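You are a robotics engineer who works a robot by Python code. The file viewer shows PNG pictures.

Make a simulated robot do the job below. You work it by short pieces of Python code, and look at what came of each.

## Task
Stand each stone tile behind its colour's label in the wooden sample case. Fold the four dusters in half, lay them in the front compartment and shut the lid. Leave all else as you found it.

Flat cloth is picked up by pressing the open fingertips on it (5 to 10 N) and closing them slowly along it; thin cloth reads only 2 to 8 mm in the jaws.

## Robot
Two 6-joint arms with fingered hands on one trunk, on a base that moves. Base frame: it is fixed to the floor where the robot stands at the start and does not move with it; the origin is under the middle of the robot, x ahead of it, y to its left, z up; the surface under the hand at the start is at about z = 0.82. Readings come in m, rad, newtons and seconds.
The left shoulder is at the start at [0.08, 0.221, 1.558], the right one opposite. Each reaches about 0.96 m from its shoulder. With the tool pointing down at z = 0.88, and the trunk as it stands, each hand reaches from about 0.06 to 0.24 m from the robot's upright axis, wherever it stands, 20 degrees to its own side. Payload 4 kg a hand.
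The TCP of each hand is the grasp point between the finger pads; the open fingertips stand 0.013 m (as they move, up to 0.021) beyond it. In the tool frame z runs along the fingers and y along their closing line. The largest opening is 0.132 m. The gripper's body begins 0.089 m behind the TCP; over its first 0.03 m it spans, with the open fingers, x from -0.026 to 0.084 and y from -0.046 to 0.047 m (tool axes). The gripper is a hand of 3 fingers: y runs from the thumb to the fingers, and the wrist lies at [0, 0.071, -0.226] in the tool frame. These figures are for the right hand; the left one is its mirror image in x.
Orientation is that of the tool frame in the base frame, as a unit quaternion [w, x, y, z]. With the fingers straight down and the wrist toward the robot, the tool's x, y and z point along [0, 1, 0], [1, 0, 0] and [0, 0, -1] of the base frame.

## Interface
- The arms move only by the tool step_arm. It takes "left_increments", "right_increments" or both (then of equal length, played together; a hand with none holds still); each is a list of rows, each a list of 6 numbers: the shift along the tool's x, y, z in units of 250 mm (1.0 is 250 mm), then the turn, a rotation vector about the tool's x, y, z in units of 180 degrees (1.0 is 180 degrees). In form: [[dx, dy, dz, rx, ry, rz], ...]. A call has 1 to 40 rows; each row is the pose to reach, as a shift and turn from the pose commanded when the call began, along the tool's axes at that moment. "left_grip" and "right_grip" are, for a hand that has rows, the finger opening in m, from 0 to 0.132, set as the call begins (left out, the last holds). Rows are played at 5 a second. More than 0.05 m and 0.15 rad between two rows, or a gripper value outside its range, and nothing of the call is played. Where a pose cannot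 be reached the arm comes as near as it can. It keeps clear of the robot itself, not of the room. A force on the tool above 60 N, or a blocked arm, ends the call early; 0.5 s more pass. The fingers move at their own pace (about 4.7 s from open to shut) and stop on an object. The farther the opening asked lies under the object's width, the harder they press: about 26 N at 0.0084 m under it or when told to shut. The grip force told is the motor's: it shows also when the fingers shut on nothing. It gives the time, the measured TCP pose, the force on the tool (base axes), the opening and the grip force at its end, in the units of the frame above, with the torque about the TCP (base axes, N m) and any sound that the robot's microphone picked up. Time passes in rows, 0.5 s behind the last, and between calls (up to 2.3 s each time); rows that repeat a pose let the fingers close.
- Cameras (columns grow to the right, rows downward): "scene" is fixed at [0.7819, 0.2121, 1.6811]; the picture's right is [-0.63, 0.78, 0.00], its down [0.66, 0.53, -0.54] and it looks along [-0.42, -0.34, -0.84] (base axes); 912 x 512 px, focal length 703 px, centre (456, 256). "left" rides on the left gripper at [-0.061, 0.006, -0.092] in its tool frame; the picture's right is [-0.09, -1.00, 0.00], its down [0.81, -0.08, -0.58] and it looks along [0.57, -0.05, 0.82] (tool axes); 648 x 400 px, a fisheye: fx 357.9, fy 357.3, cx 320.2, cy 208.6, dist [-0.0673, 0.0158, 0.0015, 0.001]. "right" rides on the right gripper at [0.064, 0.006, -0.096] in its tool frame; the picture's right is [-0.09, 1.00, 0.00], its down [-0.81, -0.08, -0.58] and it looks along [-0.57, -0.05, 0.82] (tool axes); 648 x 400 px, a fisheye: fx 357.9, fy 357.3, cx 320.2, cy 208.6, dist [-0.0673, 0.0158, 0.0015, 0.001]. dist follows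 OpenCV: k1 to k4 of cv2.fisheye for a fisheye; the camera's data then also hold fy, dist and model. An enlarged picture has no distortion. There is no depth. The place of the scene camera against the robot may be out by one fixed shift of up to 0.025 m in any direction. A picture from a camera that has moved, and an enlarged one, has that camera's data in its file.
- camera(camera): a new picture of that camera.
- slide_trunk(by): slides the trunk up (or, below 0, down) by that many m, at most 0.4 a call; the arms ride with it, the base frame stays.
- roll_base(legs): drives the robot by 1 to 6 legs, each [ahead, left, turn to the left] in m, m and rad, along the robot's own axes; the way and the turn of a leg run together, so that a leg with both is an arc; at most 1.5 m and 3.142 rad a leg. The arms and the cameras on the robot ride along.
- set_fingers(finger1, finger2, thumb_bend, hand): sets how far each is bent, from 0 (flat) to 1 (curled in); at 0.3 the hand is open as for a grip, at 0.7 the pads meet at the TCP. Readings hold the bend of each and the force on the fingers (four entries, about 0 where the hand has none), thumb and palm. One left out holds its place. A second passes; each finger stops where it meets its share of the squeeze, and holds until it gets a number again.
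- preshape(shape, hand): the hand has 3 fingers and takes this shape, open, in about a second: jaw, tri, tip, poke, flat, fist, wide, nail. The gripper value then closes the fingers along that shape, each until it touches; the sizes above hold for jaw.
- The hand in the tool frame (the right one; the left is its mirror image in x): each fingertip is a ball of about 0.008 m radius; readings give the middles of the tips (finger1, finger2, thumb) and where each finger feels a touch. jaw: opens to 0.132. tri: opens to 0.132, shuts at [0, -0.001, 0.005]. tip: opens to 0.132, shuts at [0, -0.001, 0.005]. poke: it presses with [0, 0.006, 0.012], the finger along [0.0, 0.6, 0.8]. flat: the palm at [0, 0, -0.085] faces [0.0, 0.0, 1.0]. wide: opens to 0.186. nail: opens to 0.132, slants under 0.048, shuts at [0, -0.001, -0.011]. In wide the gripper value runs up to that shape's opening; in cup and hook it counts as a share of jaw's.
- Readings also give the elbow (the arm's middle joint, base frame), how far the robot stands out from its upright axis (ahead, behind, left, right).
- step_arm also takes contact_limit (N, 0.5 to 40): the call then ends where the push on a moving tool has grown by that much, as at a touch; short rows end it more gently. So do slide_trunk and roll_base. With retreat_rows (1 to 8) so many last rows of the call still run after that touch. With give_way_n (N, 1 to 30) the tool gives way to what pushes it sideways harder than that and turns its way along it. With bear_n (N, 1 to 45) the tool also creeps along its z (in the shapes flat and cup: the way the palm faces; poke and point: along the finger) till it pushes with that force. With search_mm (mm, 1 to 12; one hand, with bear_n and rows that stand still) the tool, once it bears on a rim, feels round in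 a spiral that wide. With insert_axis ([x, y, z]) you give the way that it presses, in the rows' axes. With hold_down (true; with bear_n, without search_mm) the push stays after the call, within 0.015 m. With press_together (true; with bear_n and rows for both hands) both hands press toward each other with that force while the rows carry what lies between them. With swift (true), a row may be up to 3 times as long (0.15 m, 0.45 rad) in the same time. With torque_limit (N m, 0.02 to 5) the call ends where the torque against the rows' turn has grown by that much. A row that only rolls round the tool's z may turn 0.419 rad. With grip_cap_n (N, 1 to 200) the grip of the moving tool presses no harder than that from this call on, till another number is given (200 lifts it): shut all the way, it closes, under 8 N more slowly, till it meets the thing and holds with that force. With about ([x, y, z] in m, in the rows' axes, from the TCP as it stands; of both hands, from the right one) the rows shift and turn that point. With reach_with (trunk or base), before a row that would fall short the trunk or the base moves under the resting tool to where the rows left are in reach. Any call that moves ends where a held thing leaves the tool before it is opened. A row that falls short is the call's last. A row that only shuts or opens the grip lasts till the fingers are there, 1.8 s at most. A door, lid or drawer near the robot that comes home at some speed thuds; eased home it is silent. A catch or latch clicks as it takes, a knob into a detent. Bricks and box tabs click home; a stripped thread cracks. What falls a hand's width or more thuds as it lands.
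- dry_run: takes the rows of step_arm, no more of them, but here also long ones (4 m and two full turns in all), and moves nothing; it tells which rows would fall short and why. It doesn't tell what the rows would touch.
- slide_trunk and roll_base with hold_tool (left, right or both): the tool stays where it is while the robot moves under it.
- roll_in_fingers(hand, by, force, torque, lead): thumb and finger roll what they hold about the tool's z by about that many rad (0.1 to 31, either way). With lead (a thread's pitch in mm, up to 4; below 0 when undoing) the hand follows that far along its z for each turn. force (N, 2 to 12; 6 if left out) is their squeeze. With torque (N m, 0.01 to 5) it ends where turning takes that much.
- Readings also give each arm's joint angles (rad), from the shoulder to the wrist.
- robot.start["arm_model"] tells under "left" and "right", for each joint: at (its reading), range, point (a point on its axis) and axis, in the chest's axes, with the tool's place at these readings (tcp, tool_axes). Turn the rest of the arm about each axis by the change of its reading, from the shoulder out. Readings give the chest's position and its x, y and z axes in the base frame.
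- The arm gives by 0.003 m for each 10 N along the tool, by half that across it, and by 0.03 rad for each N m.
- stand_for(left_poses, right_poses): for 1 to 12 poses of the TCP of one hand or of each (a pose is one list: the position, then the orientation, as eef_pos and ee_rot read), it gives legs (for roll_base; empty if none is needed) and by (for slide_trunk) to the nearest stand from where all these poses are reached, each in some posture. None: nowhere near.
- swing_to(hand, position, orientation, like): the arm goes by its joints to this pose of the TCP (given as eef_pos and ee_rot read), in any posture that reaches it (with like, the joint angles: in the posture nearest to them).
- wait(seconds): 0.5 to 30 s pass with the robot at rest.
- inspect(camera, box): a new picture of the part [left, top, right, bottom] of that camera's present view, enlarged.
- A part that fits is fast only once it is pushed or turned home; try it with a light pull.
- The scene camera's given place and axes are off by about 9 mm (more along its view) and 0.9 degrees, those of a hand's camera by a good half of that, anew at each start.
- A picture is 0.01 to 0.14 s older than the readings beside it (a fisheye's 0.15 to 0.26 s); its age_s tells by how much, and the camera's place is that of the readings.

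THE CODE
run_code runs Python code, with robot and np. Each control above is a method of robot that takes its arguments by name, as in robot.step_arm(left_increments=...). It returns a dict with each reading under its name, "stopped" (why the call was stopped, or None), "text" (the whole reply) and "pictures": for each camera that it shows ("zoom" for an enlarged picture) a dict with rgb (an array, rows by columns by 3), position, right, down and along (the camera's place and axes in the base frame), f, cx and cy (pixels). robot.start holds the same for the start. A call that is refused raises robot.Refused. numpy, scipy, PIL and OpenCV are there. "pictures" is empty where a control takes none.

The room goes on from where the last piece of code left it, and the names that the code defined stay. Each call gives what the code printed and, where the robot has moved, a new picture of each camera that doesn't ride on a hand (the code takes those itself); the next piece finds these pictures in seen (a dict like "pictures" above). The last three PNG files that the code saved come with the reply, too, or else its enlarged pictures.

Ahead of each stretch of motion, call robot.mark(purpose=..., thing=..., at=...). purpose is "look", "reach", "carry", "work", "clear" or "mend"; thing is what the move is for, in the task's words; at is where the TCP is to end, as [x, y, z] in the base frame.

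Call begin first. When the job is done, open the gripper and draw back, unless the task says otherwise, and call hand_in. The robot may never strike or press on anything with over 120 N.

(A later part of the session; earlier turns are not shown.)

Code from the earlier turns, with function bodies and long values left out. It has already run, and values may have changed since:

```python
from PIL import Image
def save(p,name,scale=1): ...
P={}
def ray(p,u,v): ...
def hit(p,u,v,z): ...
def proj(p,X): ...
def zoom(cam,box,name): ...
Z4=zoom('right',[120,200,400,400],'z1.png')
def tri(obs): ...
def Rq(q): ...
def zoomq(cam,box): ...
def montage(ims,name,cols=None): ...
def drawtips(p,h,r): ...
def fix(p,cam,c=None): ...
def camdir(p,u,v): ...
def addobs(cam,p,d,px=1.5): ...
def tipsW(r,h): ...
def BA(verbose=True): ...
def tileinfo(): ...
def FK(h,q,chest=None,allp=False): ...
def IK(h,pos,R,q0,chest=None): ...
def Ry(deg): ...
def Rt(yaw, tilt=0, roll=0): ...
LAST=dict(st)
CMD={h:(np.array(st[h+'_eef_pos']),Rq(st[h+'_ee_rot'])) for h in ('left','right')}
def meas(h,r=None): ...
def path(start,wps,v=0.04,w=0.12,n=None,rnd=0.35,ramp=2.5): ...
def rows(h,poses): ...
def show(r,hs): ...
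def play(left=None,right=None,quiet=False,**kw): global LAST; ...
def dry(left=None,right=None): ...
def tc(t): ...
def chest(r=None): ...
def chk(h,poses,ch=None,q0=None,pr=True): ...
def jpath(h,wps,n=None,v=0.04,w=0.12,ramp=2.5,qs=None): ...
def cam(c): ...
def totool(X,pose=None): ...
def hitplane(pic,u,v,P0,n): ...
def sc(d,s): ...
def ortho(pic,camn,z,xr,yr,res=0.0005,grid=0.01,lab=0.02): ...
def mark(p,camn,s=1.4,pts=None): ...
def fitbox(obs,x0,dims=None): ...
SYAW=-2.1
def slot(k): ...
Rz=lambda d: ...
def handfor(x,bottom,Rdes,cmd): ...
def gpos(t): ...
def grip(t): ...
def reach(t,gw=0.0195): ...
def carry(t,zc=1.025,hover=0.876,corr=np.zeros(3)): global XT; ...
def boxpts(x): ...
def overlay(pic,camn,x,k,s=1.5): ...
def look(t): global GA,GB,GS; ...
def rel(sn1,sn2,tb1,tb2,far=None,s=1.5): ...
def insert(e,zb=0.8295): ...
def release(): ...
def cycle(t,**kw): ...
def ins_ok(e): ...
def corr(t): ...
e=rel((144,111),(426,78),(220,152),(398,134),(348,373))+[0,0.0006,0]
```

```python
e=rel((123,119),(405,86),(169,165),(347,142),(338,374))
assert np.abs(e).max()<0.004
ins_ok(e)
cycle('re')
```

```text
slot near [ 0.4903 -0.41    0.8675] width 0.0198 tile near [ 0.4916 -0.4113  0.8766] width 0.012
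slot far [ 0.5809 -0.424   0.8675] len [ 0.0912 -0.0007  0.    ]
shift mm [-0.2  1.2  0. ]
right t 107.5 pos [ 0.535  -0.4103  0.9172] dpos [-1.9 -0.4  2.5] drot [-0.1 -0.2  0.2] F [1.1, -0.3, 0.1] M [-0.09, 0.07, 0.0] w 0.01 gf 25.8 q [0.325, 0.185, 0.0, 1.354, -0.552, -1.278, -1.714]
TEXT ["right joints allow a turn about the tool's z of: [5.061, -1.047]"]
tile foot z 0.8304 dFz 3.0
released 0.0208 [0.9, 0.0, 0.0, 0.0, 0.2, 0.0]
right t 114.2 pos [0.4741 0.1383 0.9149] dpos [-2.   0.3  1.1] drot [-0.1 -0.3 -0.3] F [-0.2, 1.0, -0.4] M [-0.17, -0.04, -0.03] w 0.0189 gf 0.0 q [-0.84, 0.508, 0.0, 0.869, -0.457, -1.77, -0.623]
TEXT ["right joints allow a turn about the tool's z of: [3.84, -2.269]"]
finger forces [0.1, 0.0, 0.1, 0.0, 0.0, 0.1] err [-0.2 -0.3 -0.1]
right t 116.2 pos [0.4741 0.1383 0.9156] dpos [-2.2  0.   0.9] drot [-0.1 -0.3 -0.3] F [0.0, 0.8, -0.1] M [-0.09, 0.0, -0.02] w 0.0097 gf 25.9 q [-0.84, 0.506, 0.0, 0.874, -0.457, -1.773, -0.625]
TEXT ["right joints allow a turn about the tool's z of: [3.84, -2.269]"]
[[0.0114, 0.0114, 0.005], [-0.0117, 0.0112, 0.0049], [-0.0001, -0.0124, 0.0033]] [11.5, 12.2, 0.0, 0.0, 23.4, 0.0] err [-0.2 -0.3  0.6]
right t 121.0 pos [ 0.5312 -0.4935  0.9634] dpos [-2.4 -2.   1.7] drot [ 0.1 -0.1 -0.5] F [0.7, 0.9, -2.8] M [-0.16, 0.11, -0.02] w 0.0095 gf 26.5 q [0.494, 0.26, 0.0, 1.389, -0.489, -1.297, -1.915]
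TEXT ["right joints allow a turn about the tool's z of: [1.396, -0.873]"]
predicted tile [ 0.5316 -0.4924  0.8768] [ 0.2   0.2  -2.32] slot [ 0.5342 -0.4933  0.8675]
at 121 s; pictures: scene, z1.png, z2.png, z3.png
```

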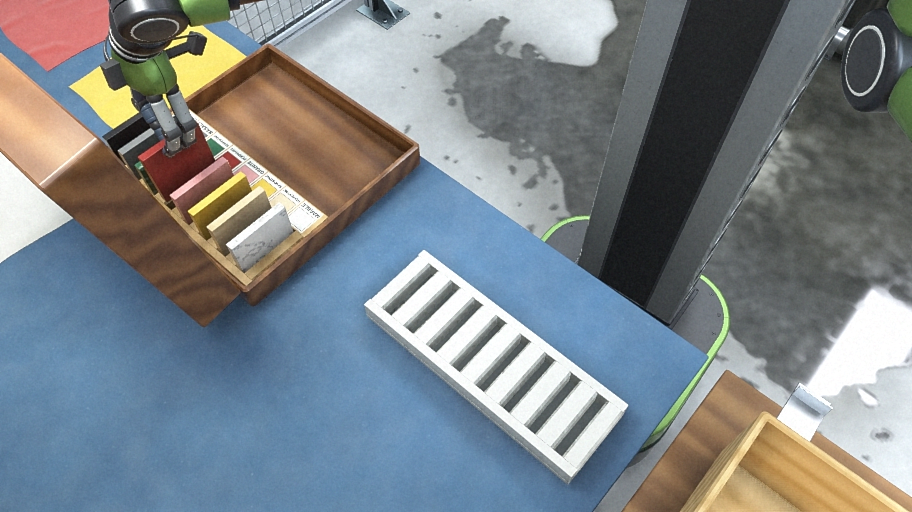

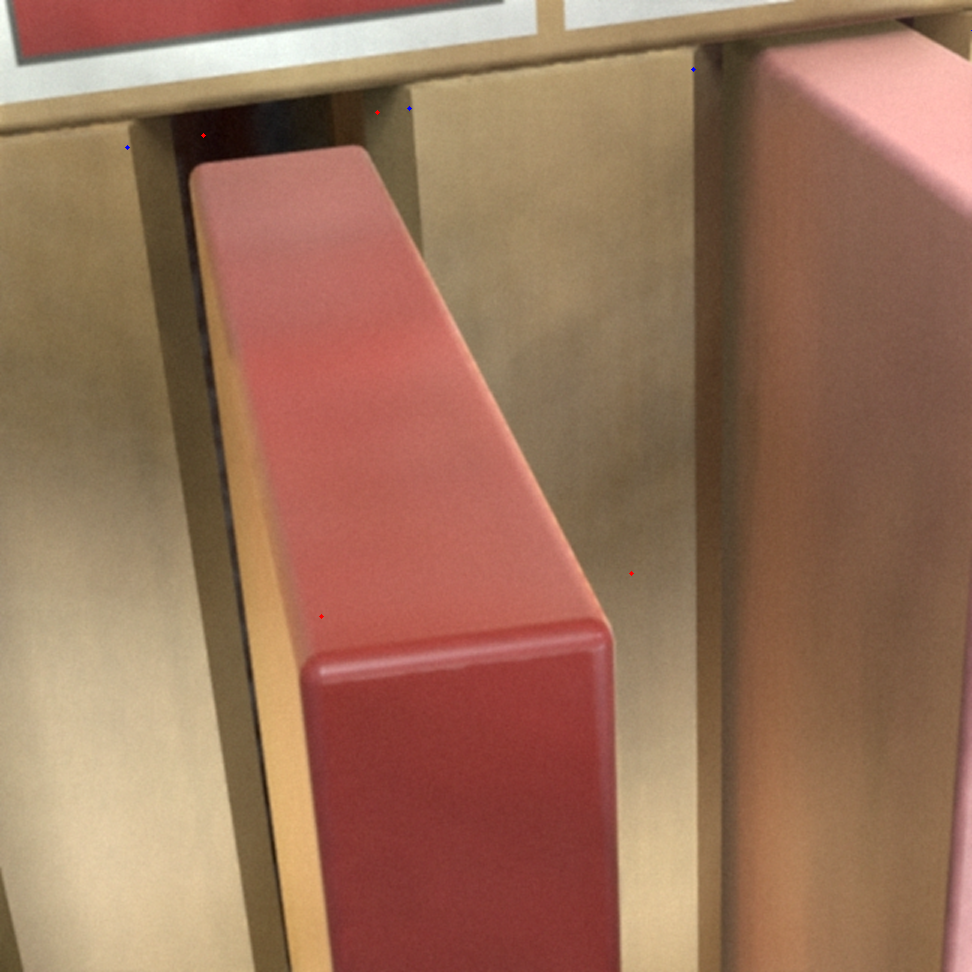

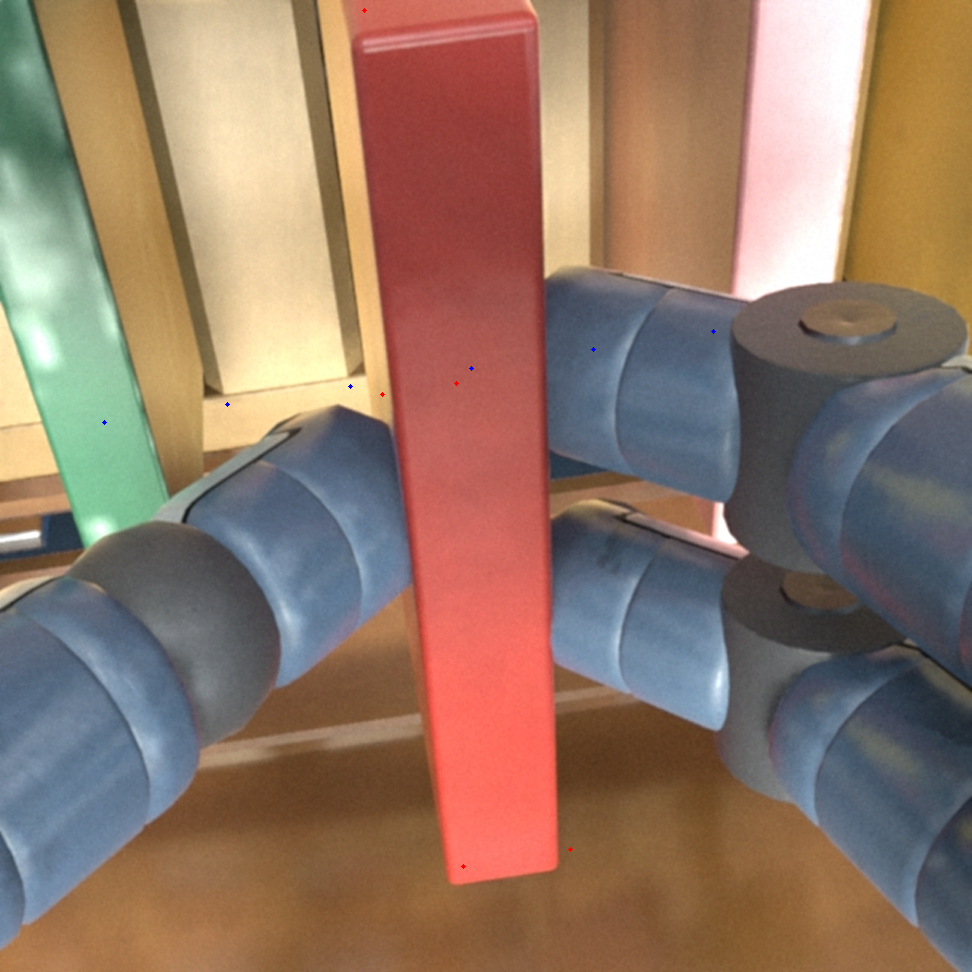

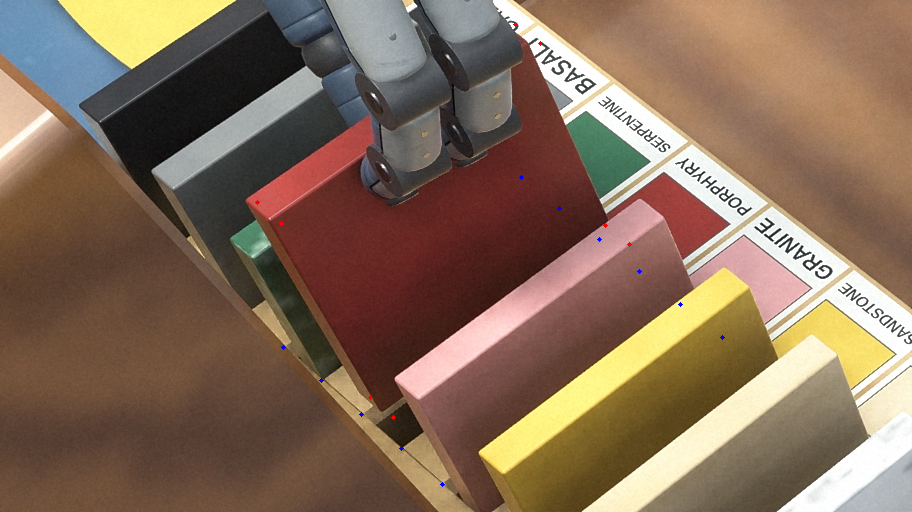

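```python
e=rel((130,122),(412,87),(187,167),(365,144),(347,376))
assert np.abs(e).max()<0.004
ins_ok(e)
release()
D1=zoomq('right',[0,100,200,330]);save(D1,'z1.png',1.5)
H3=cam('right')
Image.fromarray(ortho(P['scene'],'scene',0.822,(0.1,1.0),(-1.4,-0.2),res=0.001,grid=0.05,lab=0.1)).save('z2.png')
Image.fromarray(ortho(Z4,'right',0.822,(0.1,1.0),(-1.4,-0.2),res=0.001,grid=0.05,lab=0.1)).save('z3.png')
```

```text
slot near [ 0.4869 -0.4912  0.8675] width 0.0198 tile near [ 0.4883 -0.4918  0.8768] width 0.012
slot far [ 0.5779 -0.5051  0.8675] len [ 0.0915 -0.0007  0.    ]
shift mm [-0.3  0.6  0. ]
right t 124.0 pos [ 0.5312 -0.4926  0.917 ] dpos [-2.1 -1.7  2.6] drot [ 0.1 -0.1  0.1] F [-0.8, -0.4, -1.2] M [0.1, -0.18, 0.01] w 0.0097 gf 26.0 q [0.492, 0.274, 0.0, 1.234, -0.51, -1.169, -1.852]
TEXT ["right joints allow a turn about the tool's z of: [5.061, -0.873]"]
tile foot z 0.8304 dFz 1.6
released 0.0173 [1.1, 0.0, 0.1, 0.1, 0.2, 0.1]
at 126 s; pictures: scene, z1.png, z2.png, z3.png
```

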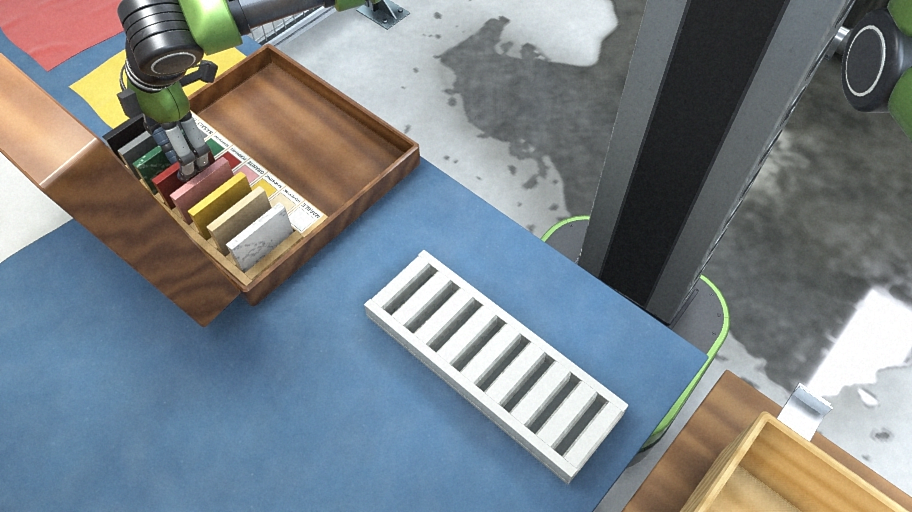

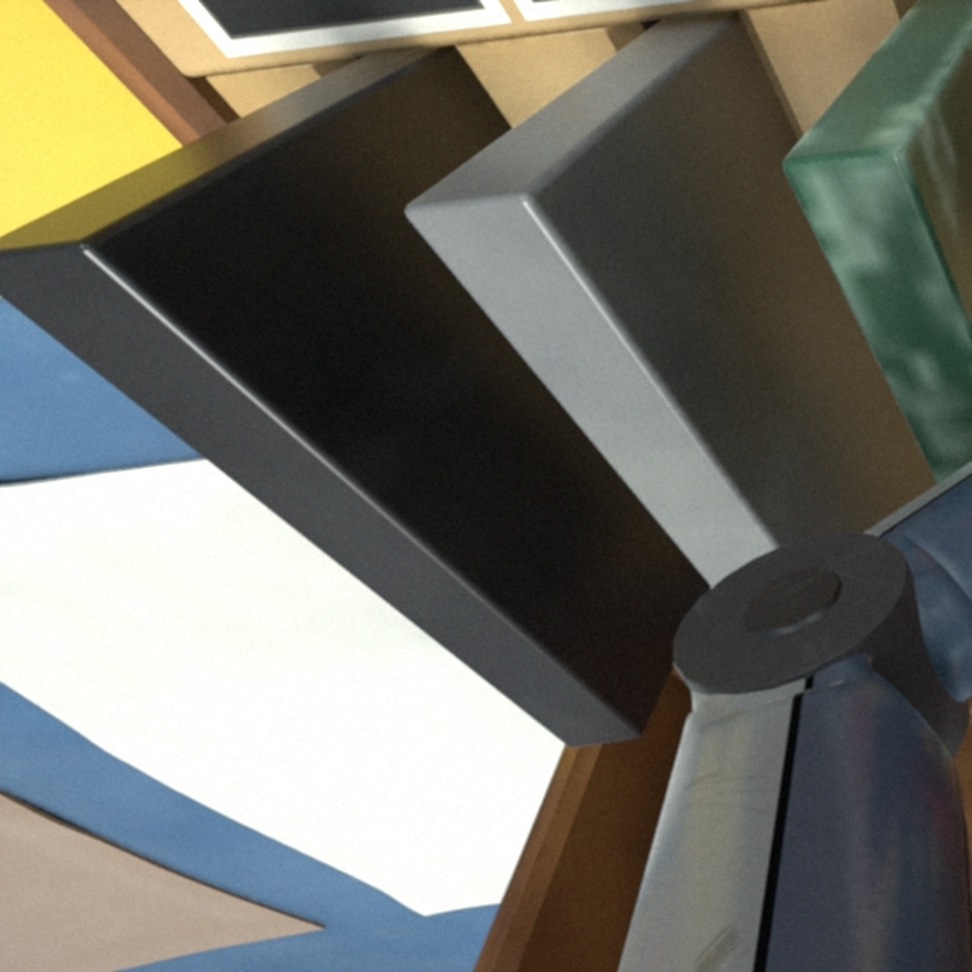

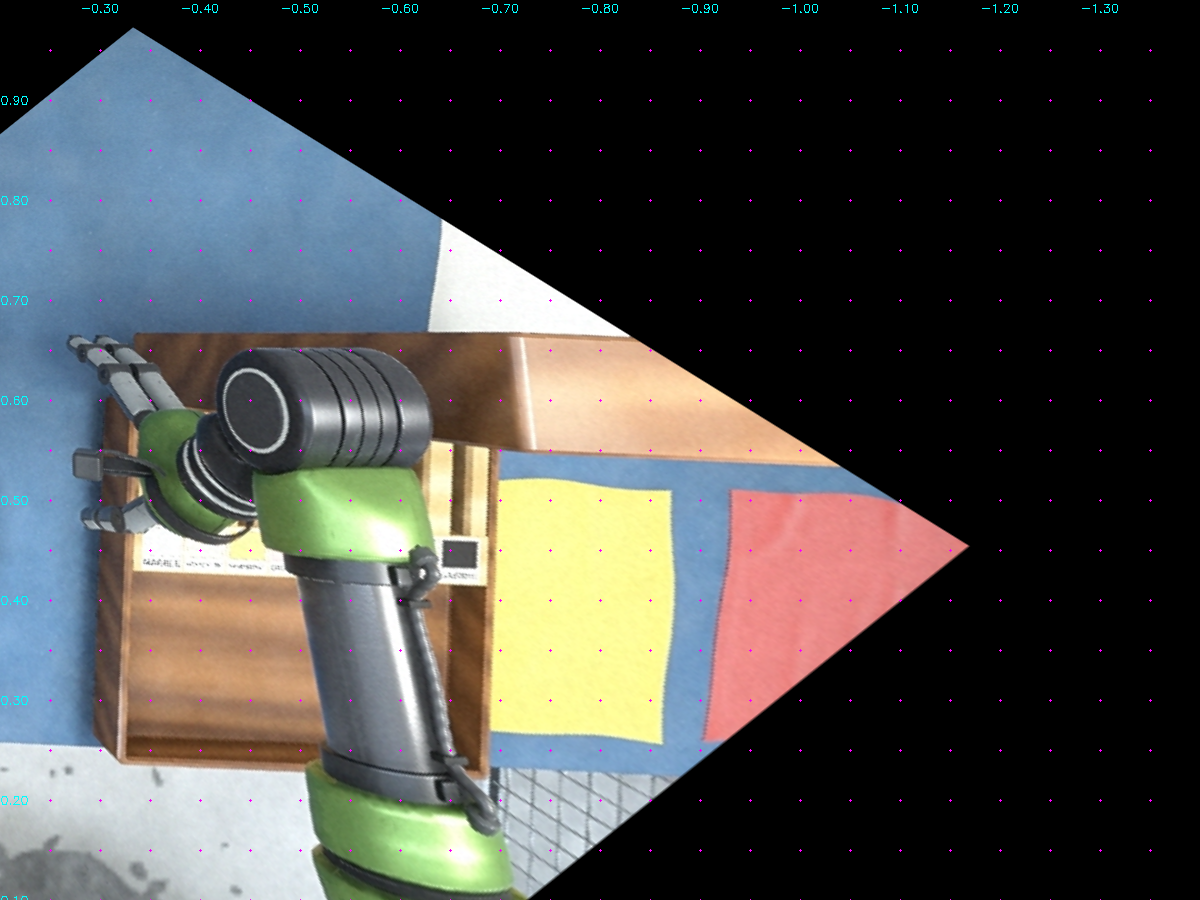

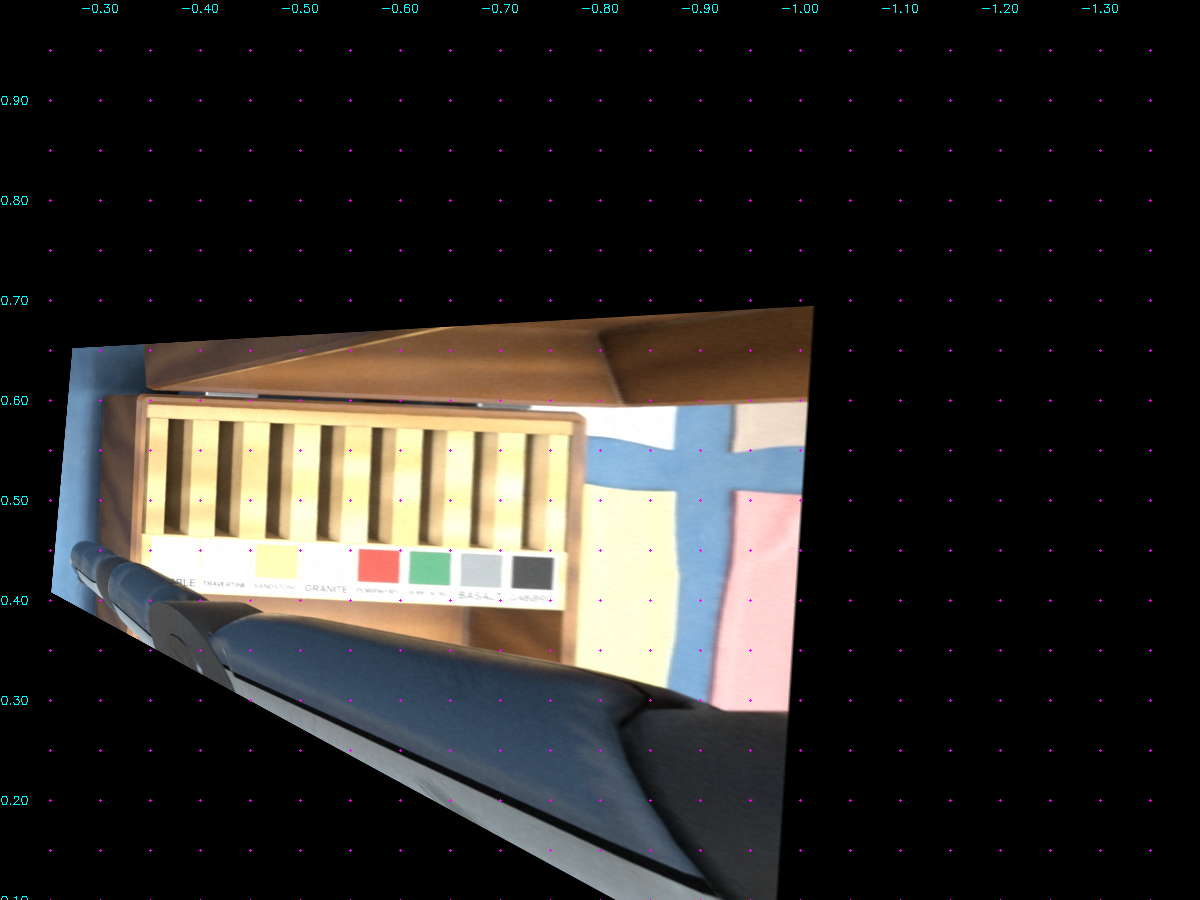

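```python
Sn=cam('scene');Snf=fix(Sn,'scene')
print('post',hit(Snf,383,14,0).round(3),'rail',hit(Snf,262,45,0.1).round(3),hit(Snf,330,12,0.1).round(3))
for uv in [(545,236),(585,216),(705,277),(728,325),(640,450)]:
    print(uv,[hit(Snf,*uv,z).round(2)[:2] for z in (0.1,0.2,0.3)])
print('column',[hit(Snf,*uv,0.3).round(2)[:2] for uv in [(581,265),(660,320)]])
E1=zoomq('scene',[180,0,440,110]);save(E1,'z1.png')
E2=zoomq('right',[0,0,250,200]);E3=zoomq('right',[0,200,250,400]);montage([E2,E3],'z2.png')
E4=zoomq('scene',[0,30,260,340]);save(E4,'z3.png',1.3)
print(LAST['stands out'],LAST['trunk travel left (down, up)'])
```

```text
post [-0.697 -1.336  0.   ] rail [-0.243 -1.45   0.1  ] [-0.503 -1.392  0.1  ]
(545, 236) [array([-0.2 , -0.29]), array([-0.14, -0.25]), array([-0.07, -0.22])]
(585, 216) [array([-0.32, -0.24]), array([-0.25, -0.21]), array([-0.18, -0.18])]
(705, 277) [array([-0.35,  0.11]), array([-0.28,  0.12]), array([-0.21,  0.13])]
(728, 325) [array([-0.26,  0.23]), array([-0.2 ,  0.22]), array([-0.13,  0.22])]
(640, 450) [array([0.15, 0.22]), array([0.19, 0.22]), array([0.23, 0.22])]
column [array([-0.06, -0.11]), array([-0.05,  0.1 ])]
[0.56, 0.29, 0.56, 0.56] [-0.811, 0.029]
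at 126 s; pictures: z1.png, z2.png, z3.png
```

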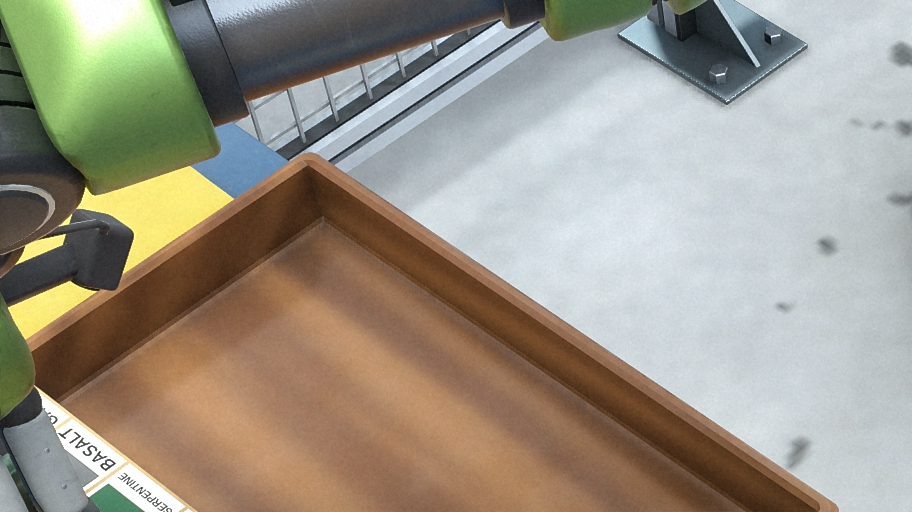

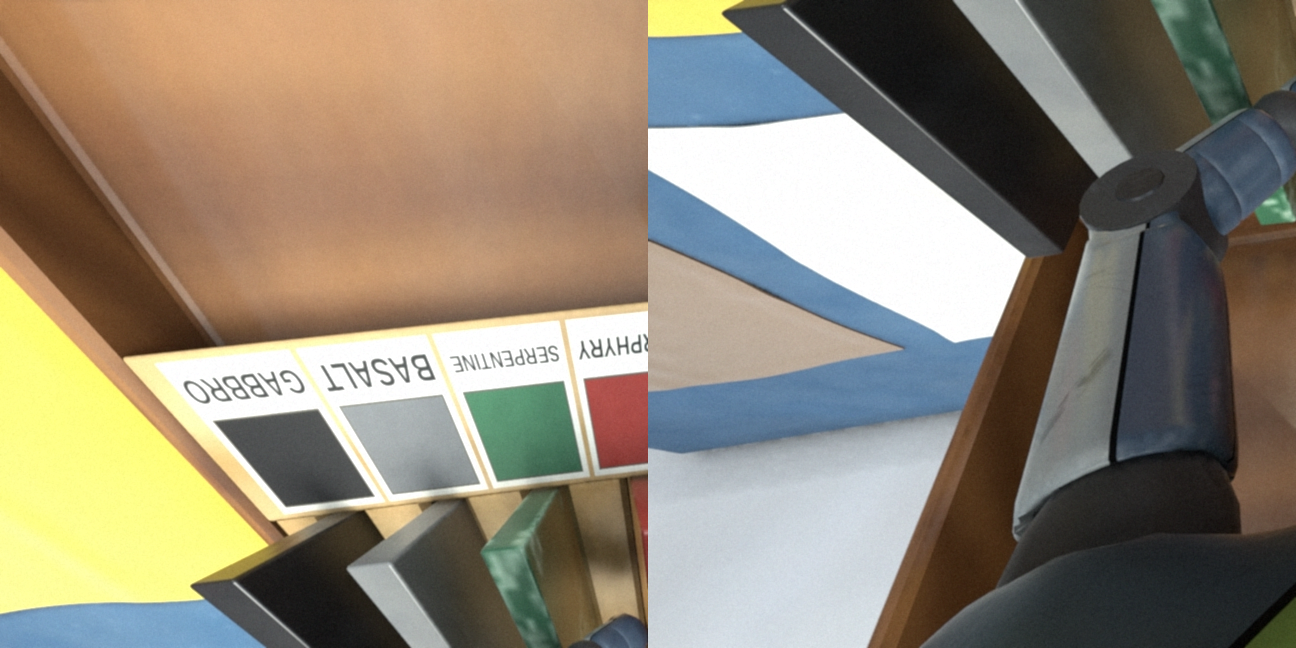

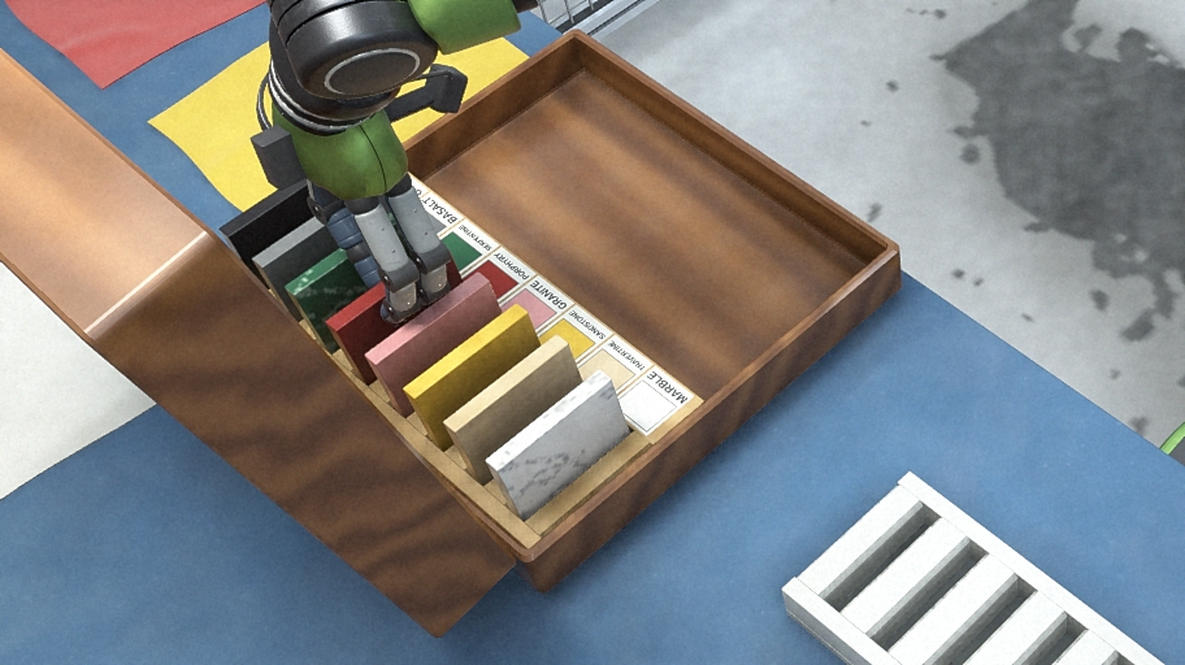

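```python
E4f=fix(E4,'scene');Rc=Rz(SYAW)
ztop=0.874
for n,(u,v) in dict(FL=(901,246),FR=(576,29),BL=(530,558)).items(): print(n,hit(E4f,u/1.3,v/1.3,ztop).round(4))
print('FLb',hit(E4f,902/1.3,288/1.3,0.823).round(4),'BLb',hit(E4f,545/1.3,591/1.3,0.823).round(4))
print('floor FR',hit(E4f,581/1.3,70/1.3,0.831).round(4))
PL=hit(E4f,530/1.3,558/1.3,ztop)
for n,(u,v) in dict(rimtop=(212,232),outertop=(88,341),outerbot=(438,637),rimbot=(515,565)).items(): print(n,hitplane(E4f,u/1.3,v/1.3,PL,Rc[:,1]).round(4))
E3f=fix(E3,'right');E2f=fix(E2,'right')
for n,(u,v) in dict(wFR=(952-648,343),bFL=(905-648,349),tableback=(682-648,452),tb2=(960-648,410)).items(): print(n,hit(E3f,u,v,0.824).round(3))
Image.fromarray(np.maximum(ortho(E3,'right',0.824,(0.1,1.1),(-1.4,-0.2),res=0.001,grid=0.05,lab=0.1),ortho(E2,'right',0.824,(0.1,1.1),(-1.4,-0.2),res=0.001,grid=0.05,lab=0.1))).save('z1.png')
Image.fromarray(ortho(H3,'right',0.824,(0.1,1.1),(-1.4,-0.2),res=0.001,grid=0.05,lab=0.1)).save('z2.png')
```

```text
FL [ 0.2699 -0.2861  0.874 ]
FR [ 0.2575 -0.6294  0.874 ]
BL [ 0.6031 -0.2991  0.874 ]
FLb [ 0.267  -0.2906  0.823 ] BLb [ 0.6016 -0.3055  0.823 ]
floor FR [ 0.2598 -0.6352  0.831 ]
rimtop [ 0.6599 -0.3012  1.2118]
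outertop [ 0.7222 -0.3035  1.2006]
outerbot [ 0.6734 -0.3017  0.8729]
rimbot [ 0.6132 -0.2995  0.8788]
wFR [ 0.802 -0.89   0.824]
bFL [ 0.799 -0.927  0.824]
tableback [ 0.93  -1.277  0.824]
tb2 [ 0.948 -0.999  0.824]
at 126 s; pictures: z1.png, z2.png
```

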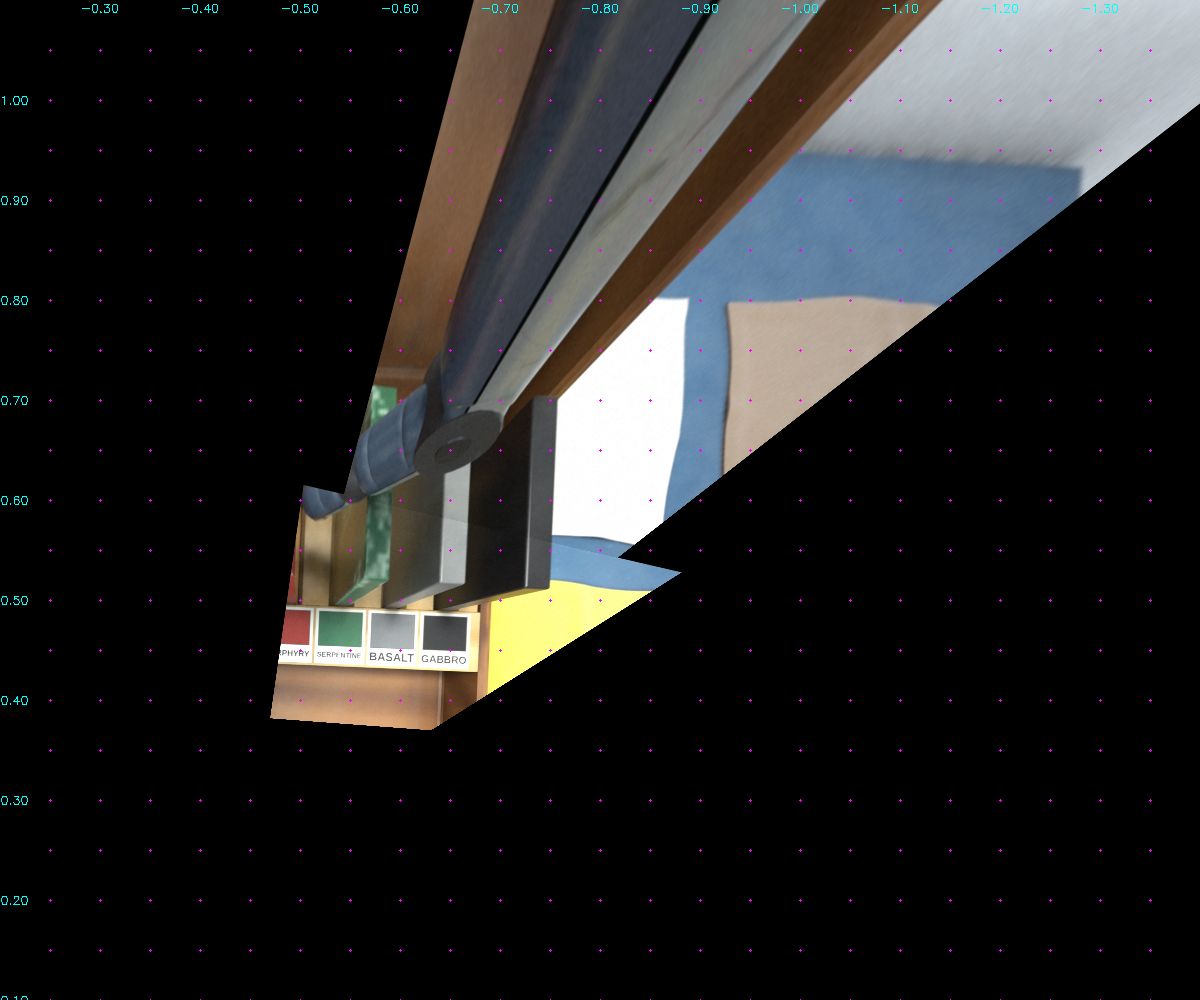

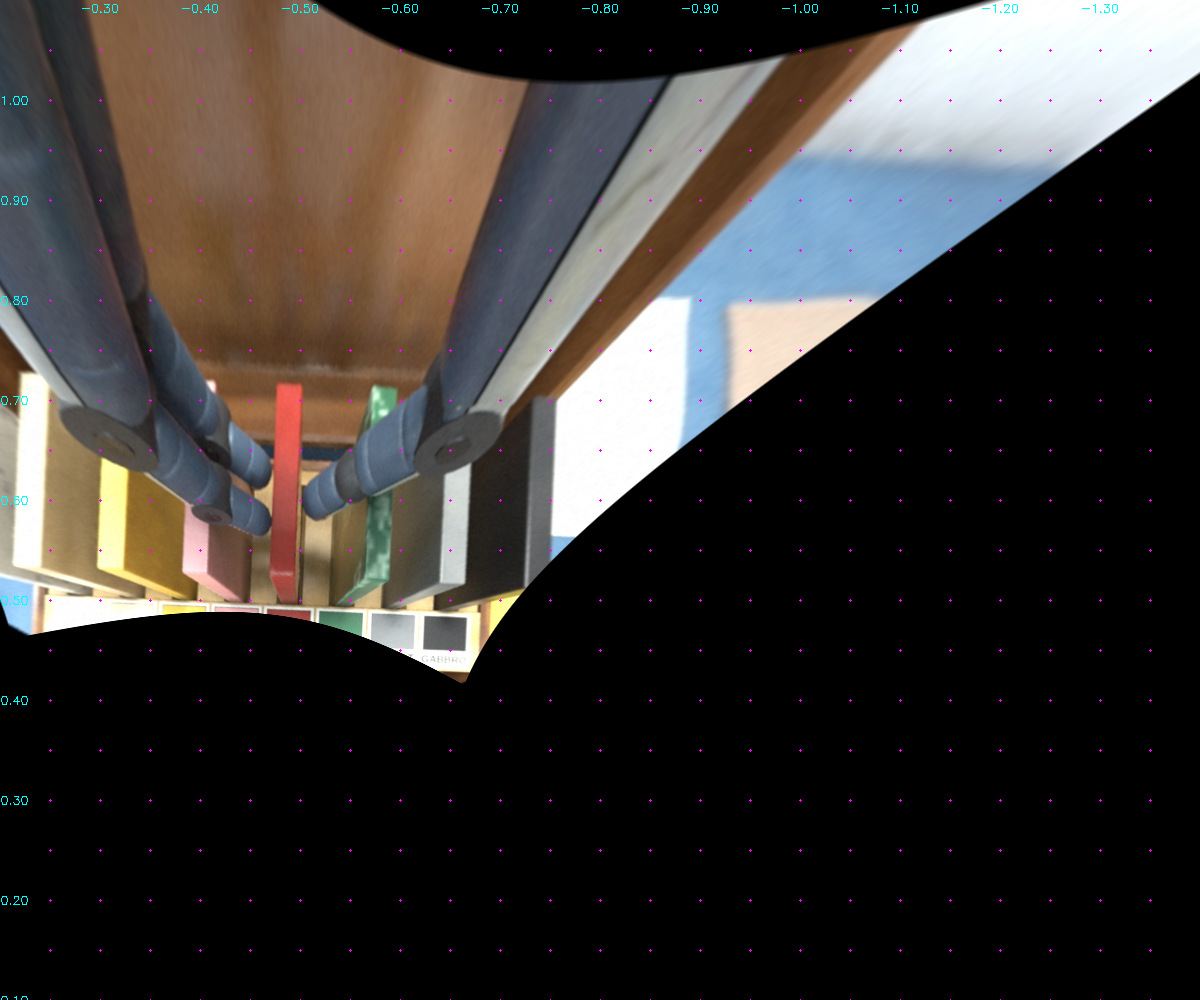

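```python
def chestat(bx,by,dz): return (np.array([bx+0.003,by,1.5582+dz]),np.eye(3))
QG={'right':[-0.2,0.2,0,1.3,-0.3,-0.7,-2.6],'left':[-0.2,0.2,0,1.3,-0.3,-0.7,-2.6]}
for bx,dz in [(-0.08,-0.10),(-0.08,-0.18),(-0.12,-0.18),(0,-0.15)]:
    print('base',bx,dz)
    for n,x,z in [('near',0.385,0.833),('near up',0.385,1.02),('far',0.68,0.833),('far up',0.68,1.0),('sweep',0.22,0.96),('front',0.31,0.85),('back',0.43,0.97)]:
        o=[]
        for h,s in (('right',-1),('left',1)):
            q,e=IK(h,np.array([x,s*0.097,z]),Ry(180),QG[h],chestat(bx,0,dz));el=FK(h,q,chestat(bx,0,dz),True)[2][3]
            o.append((q.round(2).tolist(),round(e,3),el.round(2).tolist()))
        print(' ',n,o[0],o[1][1])
```

```text
base -0.08 -0.1
  near ([-0.37, -0.11, 0.0, 1.72, -0.29, -0.97, -2.68], np.float64(0.0), [-0.01, -0.22, 1.08]) 0.0
  near up ([-0.37, -0.01, 0.0, 2.17, -0.24, -1.51, -2.83], np.float64(0.0), [0.03, -0.21, 1.08]) 0.0
  far ([-0.2, 0.88, 0.0, 0.21, -0.33, -0.38, -2.68], np.float64(0.017), [0.31, -0.16, 1.25]) 0.017
  far up ([-0.2, 0.74, 0.0, 0.99, -0.15, -1.05, -2.91], np.float64(0.0), [0.27, -0.17, 1.21]) 0.0
  sweep ([-0.69, -0.48, 0.0, 2.39, -0.43, -1.35, -2.48], np.float64(0.0), [-0.11, -0.31, 1.11]) 0.0
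  front ([-0.47, -0.3, 0.0, 1.94, -0.35, -1.03, -2.58], np.float64(0.0), [-0.07, -0.25, 1.09]) 0.0
  back ([-0.33, 0.05, 0.0, 1.96, -0.21, -1.34, -2.83], np.float64(0.0), [0.05, -0.2, 1.09]) 0.0
base -0.08 -0.18
  near ([-0.37, -0.1, 0.0, 1.95, -0.25, -1.2, -2.75], np.float64(0.0), [-0.0, -0.22, 1.0]) 0.0
  near up ([-0.37, 0.13, 0.0, 2.29, -0.24, -1.76, -2.9], np.float64(0.0), [0.08, -0.19, 1.01]) 0.0
  far ([-0.2, 0.77, 0.0, 0.67, -0.18, -0.77, -2.85], np.float64(0.0), [0.28, -0.16, 1.14]) 0.0
  far up ([-0.2, 0.78, 0.0, 1.15, -0.13, -1.25, -2.94], np.float64(0.0), [0.28, -0.16, 1.14]) 0.0
  sweep ([-0.69, -0.38, 0.0, 2.57, -0.42, -1.62, -2.6], np.float64(0.0), [-0.08, -0.29, 1.02]) 0.0
  front ([-0.47, -0.28, 0.0, 2.16, -0.31, -1.25, -2.67], np.float64(0.0), [-0.06, -0.25, 1.01]) 0.0
  back ([-0.33, 0.14, 0.0, 2.1, -0.21, -1.57, -2.88], np.float64(0.0), [0.08, -0.19, 1.01]) 0.0
base -0.12 -0.18
  near ([-0.33, -0.0, 0.0, 1.84, -0.23, -1.18, -2.79], np.float64(0.0), [-0.01, -0.21, 1.0]) 0.0
  near up ([-0.33, 0.21, 0.0, 2.18, -0.21, -1.72, -2.91], np.float64(0.0), [0.07, -0.18, 1.02]) 0.0
  far ([-0.19, 1.01, 0.0, 0.21, -0.24, -0.51, -2.79], np.float64(0.012), [0.29, -0.16, 1.21]) 0.012
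  far up ([-0.19, 0.92, 0.0, 0.88, -0.13, -1.12, -2.94], np.float64(0.0), [0.27, -0.16, 1.18]) 0.0
  sweep ([-0.57, -0.28, 0.0, 2.5, -0.36, -1.61, -2.69], np.float64(0.0), [-0.1, -0.26, 1.01]) 0.0
  front ([-0.41, -0.18, 0.0, 2.07, -0.28, -1.25, -2.73], np.float64(0.0), [-0.07, -0.23, 1.0]) 0.0
  back ([-0.3, 0.23, 0.0, 1.98, -0.19, -1.53, -2.9], np.float64(0.0), [0.08, -0.18, 1.02]) 0.0
base 0 -0.15
  near ([-0.48, -0.31, 0.0, 2.04, -0.34, -1.12, -2.61], np.float64(0.0), [0.01, -0.26, 1.04]) 0.0
  near up ([-0.48, -0.11, 0.0, 2.46, -0.3, -1.71, -2.8], np.float64(0.0), [0.08, -0.22, 1.03]) 0.0
  far ([-0.23, 0.47, 0.0, 1.11, -0.19, -0.91, -2.85], np.float64(0.0), [0.28, -0.17, 1.09]) 0.0
  far up ([-0.23, 0.53, 0.0, 1.5, -0.15, -1.36, -2.93], np.float64(0.0), [0.3, -0.17, 1.11]) 0.0
  sweep ([-1.06, -0.6, 0.0, 2.59, -0.6, -1.61, -2.22], np.float64(0.006), [-0.01, -0.38, 1.08]) 0.006
  front ([-0.66, -0.48, 0.0, 2.21, -0.44, -1.18, -2.43], np.float64(0.0), [-0.03, -0.31, 1.06]) 0.0
  back ([-0.41, -0.09, 0.0, 2.26, -0.26, -1.52, -2.8], np.float64(0.0), [0.08, -0.22, 1.03]) 0.0
at 126 s; pictures: none, as the robot has not moved
```

```python
RC={'right':Ry(176),'left':Ry(-176)}
p,R=CMD['right']
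tr=(np.array([0.467,-0.098,1.15]),RC['right']);tl=(np.array([0.467,0.098,1.15]),RC['left'])
qa=IK('right',p+[0,0,0.05],R,LAST['right_joint angles'],chest())[0]
pr=jpath('right',[(p+[0,0,0.02],R),(p+[0,0,0.05],R),tr],qs=[qa,qa,QG['right']],v=0.04,w=0.12)
pl=jpath('left',[tl],qs=[QG['left']],n=len(pr))
for h,pp in (('right',pr),('left',pl)):
    chk(h,pp);print(np.array([x for x,R in pp])[::2].round(3).tolist())
r=dry(pl,pr)
```

```text
right min [-0.38  0.05  0.    1.25 -0.51 -1.63 -2.8 ] max [ 0.49  0.28  0.    2.23 -0.29 -1.19 -1.85] err 0.0 at 0 step 0.1 end [-0.38  0.05  0.    2.23 -0.29 -1.63 -2.8 ]
[[0.533, -0.491, 0.923], [0.54, -0.473, 0.972], [0.558, -0.404, 1.002], [0.562, -0.335, 1.03], [0.556, -0.27, 1.059], [0.538, -0.21, 1.087], [0.513, -0.158, 1.114], [0.481, -0.114, 1.14], [0.467, -0.098, 1.15]]
left min [-0.38 -0.09  0.    2.21 -0.52 -1.66 -2.8 ] max [ 0.64  0.04  0.    2.23 -0.29 -1.62 -2.07] err 0.0 at 14 step 0.07 end [-0.38  0.04  0.    2.23 -0.29 -1.62 -2.8 ]
[[0.364, 0.476, 1.101], [0.394, 0.441, 1.105], [0.425, 0.393, 1.111], [0.449, 0.341, 1.118], [0.466, 0.288, 1.125], [0.475, 0.232, 1.132], [0.477, 0.176, 1.139], [0.471, 0.12, 1.147], [0.467, 0.098, 1.15]]
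every row is in reach
left fingertips at the last pose, as now bent (base frame): [[0.388, 0.105, 1.147], [0.39, 0.081, 1.147], [0.538, 0.103, 1.148]]
right fingertips at the last pose, as now bent (base frame): [[0.448, -0.109, 1.146], [0.449, -0.085, 1.146], [0.481, -0.099, 1.148]]
at 126 s; pictures: scene
```

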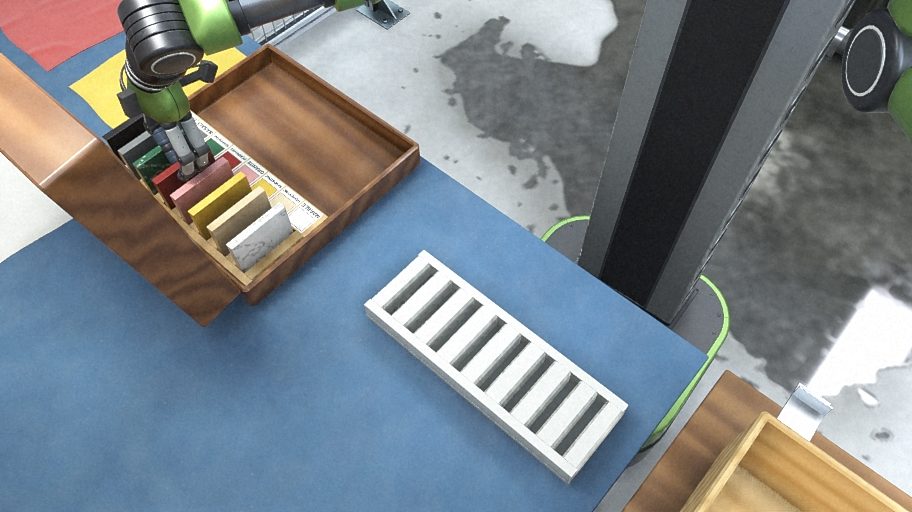

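```python
def resync():
    for h in ('left','right'): CMD[h]=meas(h)
def moved(r,old):
    """keep the commanded poses in step after a base or trunk move"""
    global LAST
    LAST=r;resync();show(r,['left','right']);print('base',r['robot x, y, heading'],'chest',r['chest position'])
def roll(legs,**kw):
    old=LAST;r=robot.roll_base(legs=legs,**kw);moved(r,old);return r
def trunk(by,**kw):
    old=LAST;r=robot.slide_trunk(by=by,**kw);moved(r,old);return r
pr=jpath('right',[(p+[0,0,0.02],R),(p+[0,0,0.05],R),((0.505,-0.32,1.06),Ry(128)),tr],qs=[qa,qa,qa,QG['right']],v=0.04,w=0.12)
pl=jpath('left',[tl],qs=[QG['left']],n=len(pr))
print(np.array([x for x,R in pr])[::2].round(3).tolist())
robot.mark(purpose='reach',thing='yellow duster',at=[0.385,-0.845,0.835])
r=play(pl,pr,left_grip=0.05)
assert not r['stopped']
HL=cam('left');HR=cam('right');Sn=cam('scene')
save(Sn,'z1.png',1.5);montage([HL,HR],'z2.png')
```

```text
[[0.533, -0.491, 0.923], [0.535, -0.475, 0.972], [0.534, -0.417, 1.002], [0.522, -0.362, 1.033], [0.507, -0.308, 1.064], [0.507, -0.241, 1.091], [0.497, -0.177, 1.116], [0.477, -0.119, 1.141], [0.467, -0.098, 1.15]]
left t 130.0 pos [0.4636 0.0977 1.1525] dpos [-3.4 -0.3  2.5] drot [0.  0.  0.1] F [2.4, -1.9, -0.6] M [0.11, 0.2, 0.12] w 0.0502 gf 0.0 q [-0.391, 0.037, 0.0, 2.243, -0.291, -1.63, -2.794]
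right t 130.0 pos [ 0.4641 -0.0982  1.151 ] dpos [-2.9 -0.2  1. ] drot [-0.2 -0.2  0. ] F [-1.1, 0.2, -0.8] M [-0.05, -0.25, 0.02] w 0.0189 gf 0.1 q [-0.393, 0.035, 0.0, 2.239, -0.297, -1.625, -2.796]
TEXT ["left joints allow a turn about the tool's z of: [0.175, -0.873]", "right joints allow a turn about the tool's z of: [0.873, -0.175]"]
at 130 s; pictures: scene, z1.png, z2.png
```

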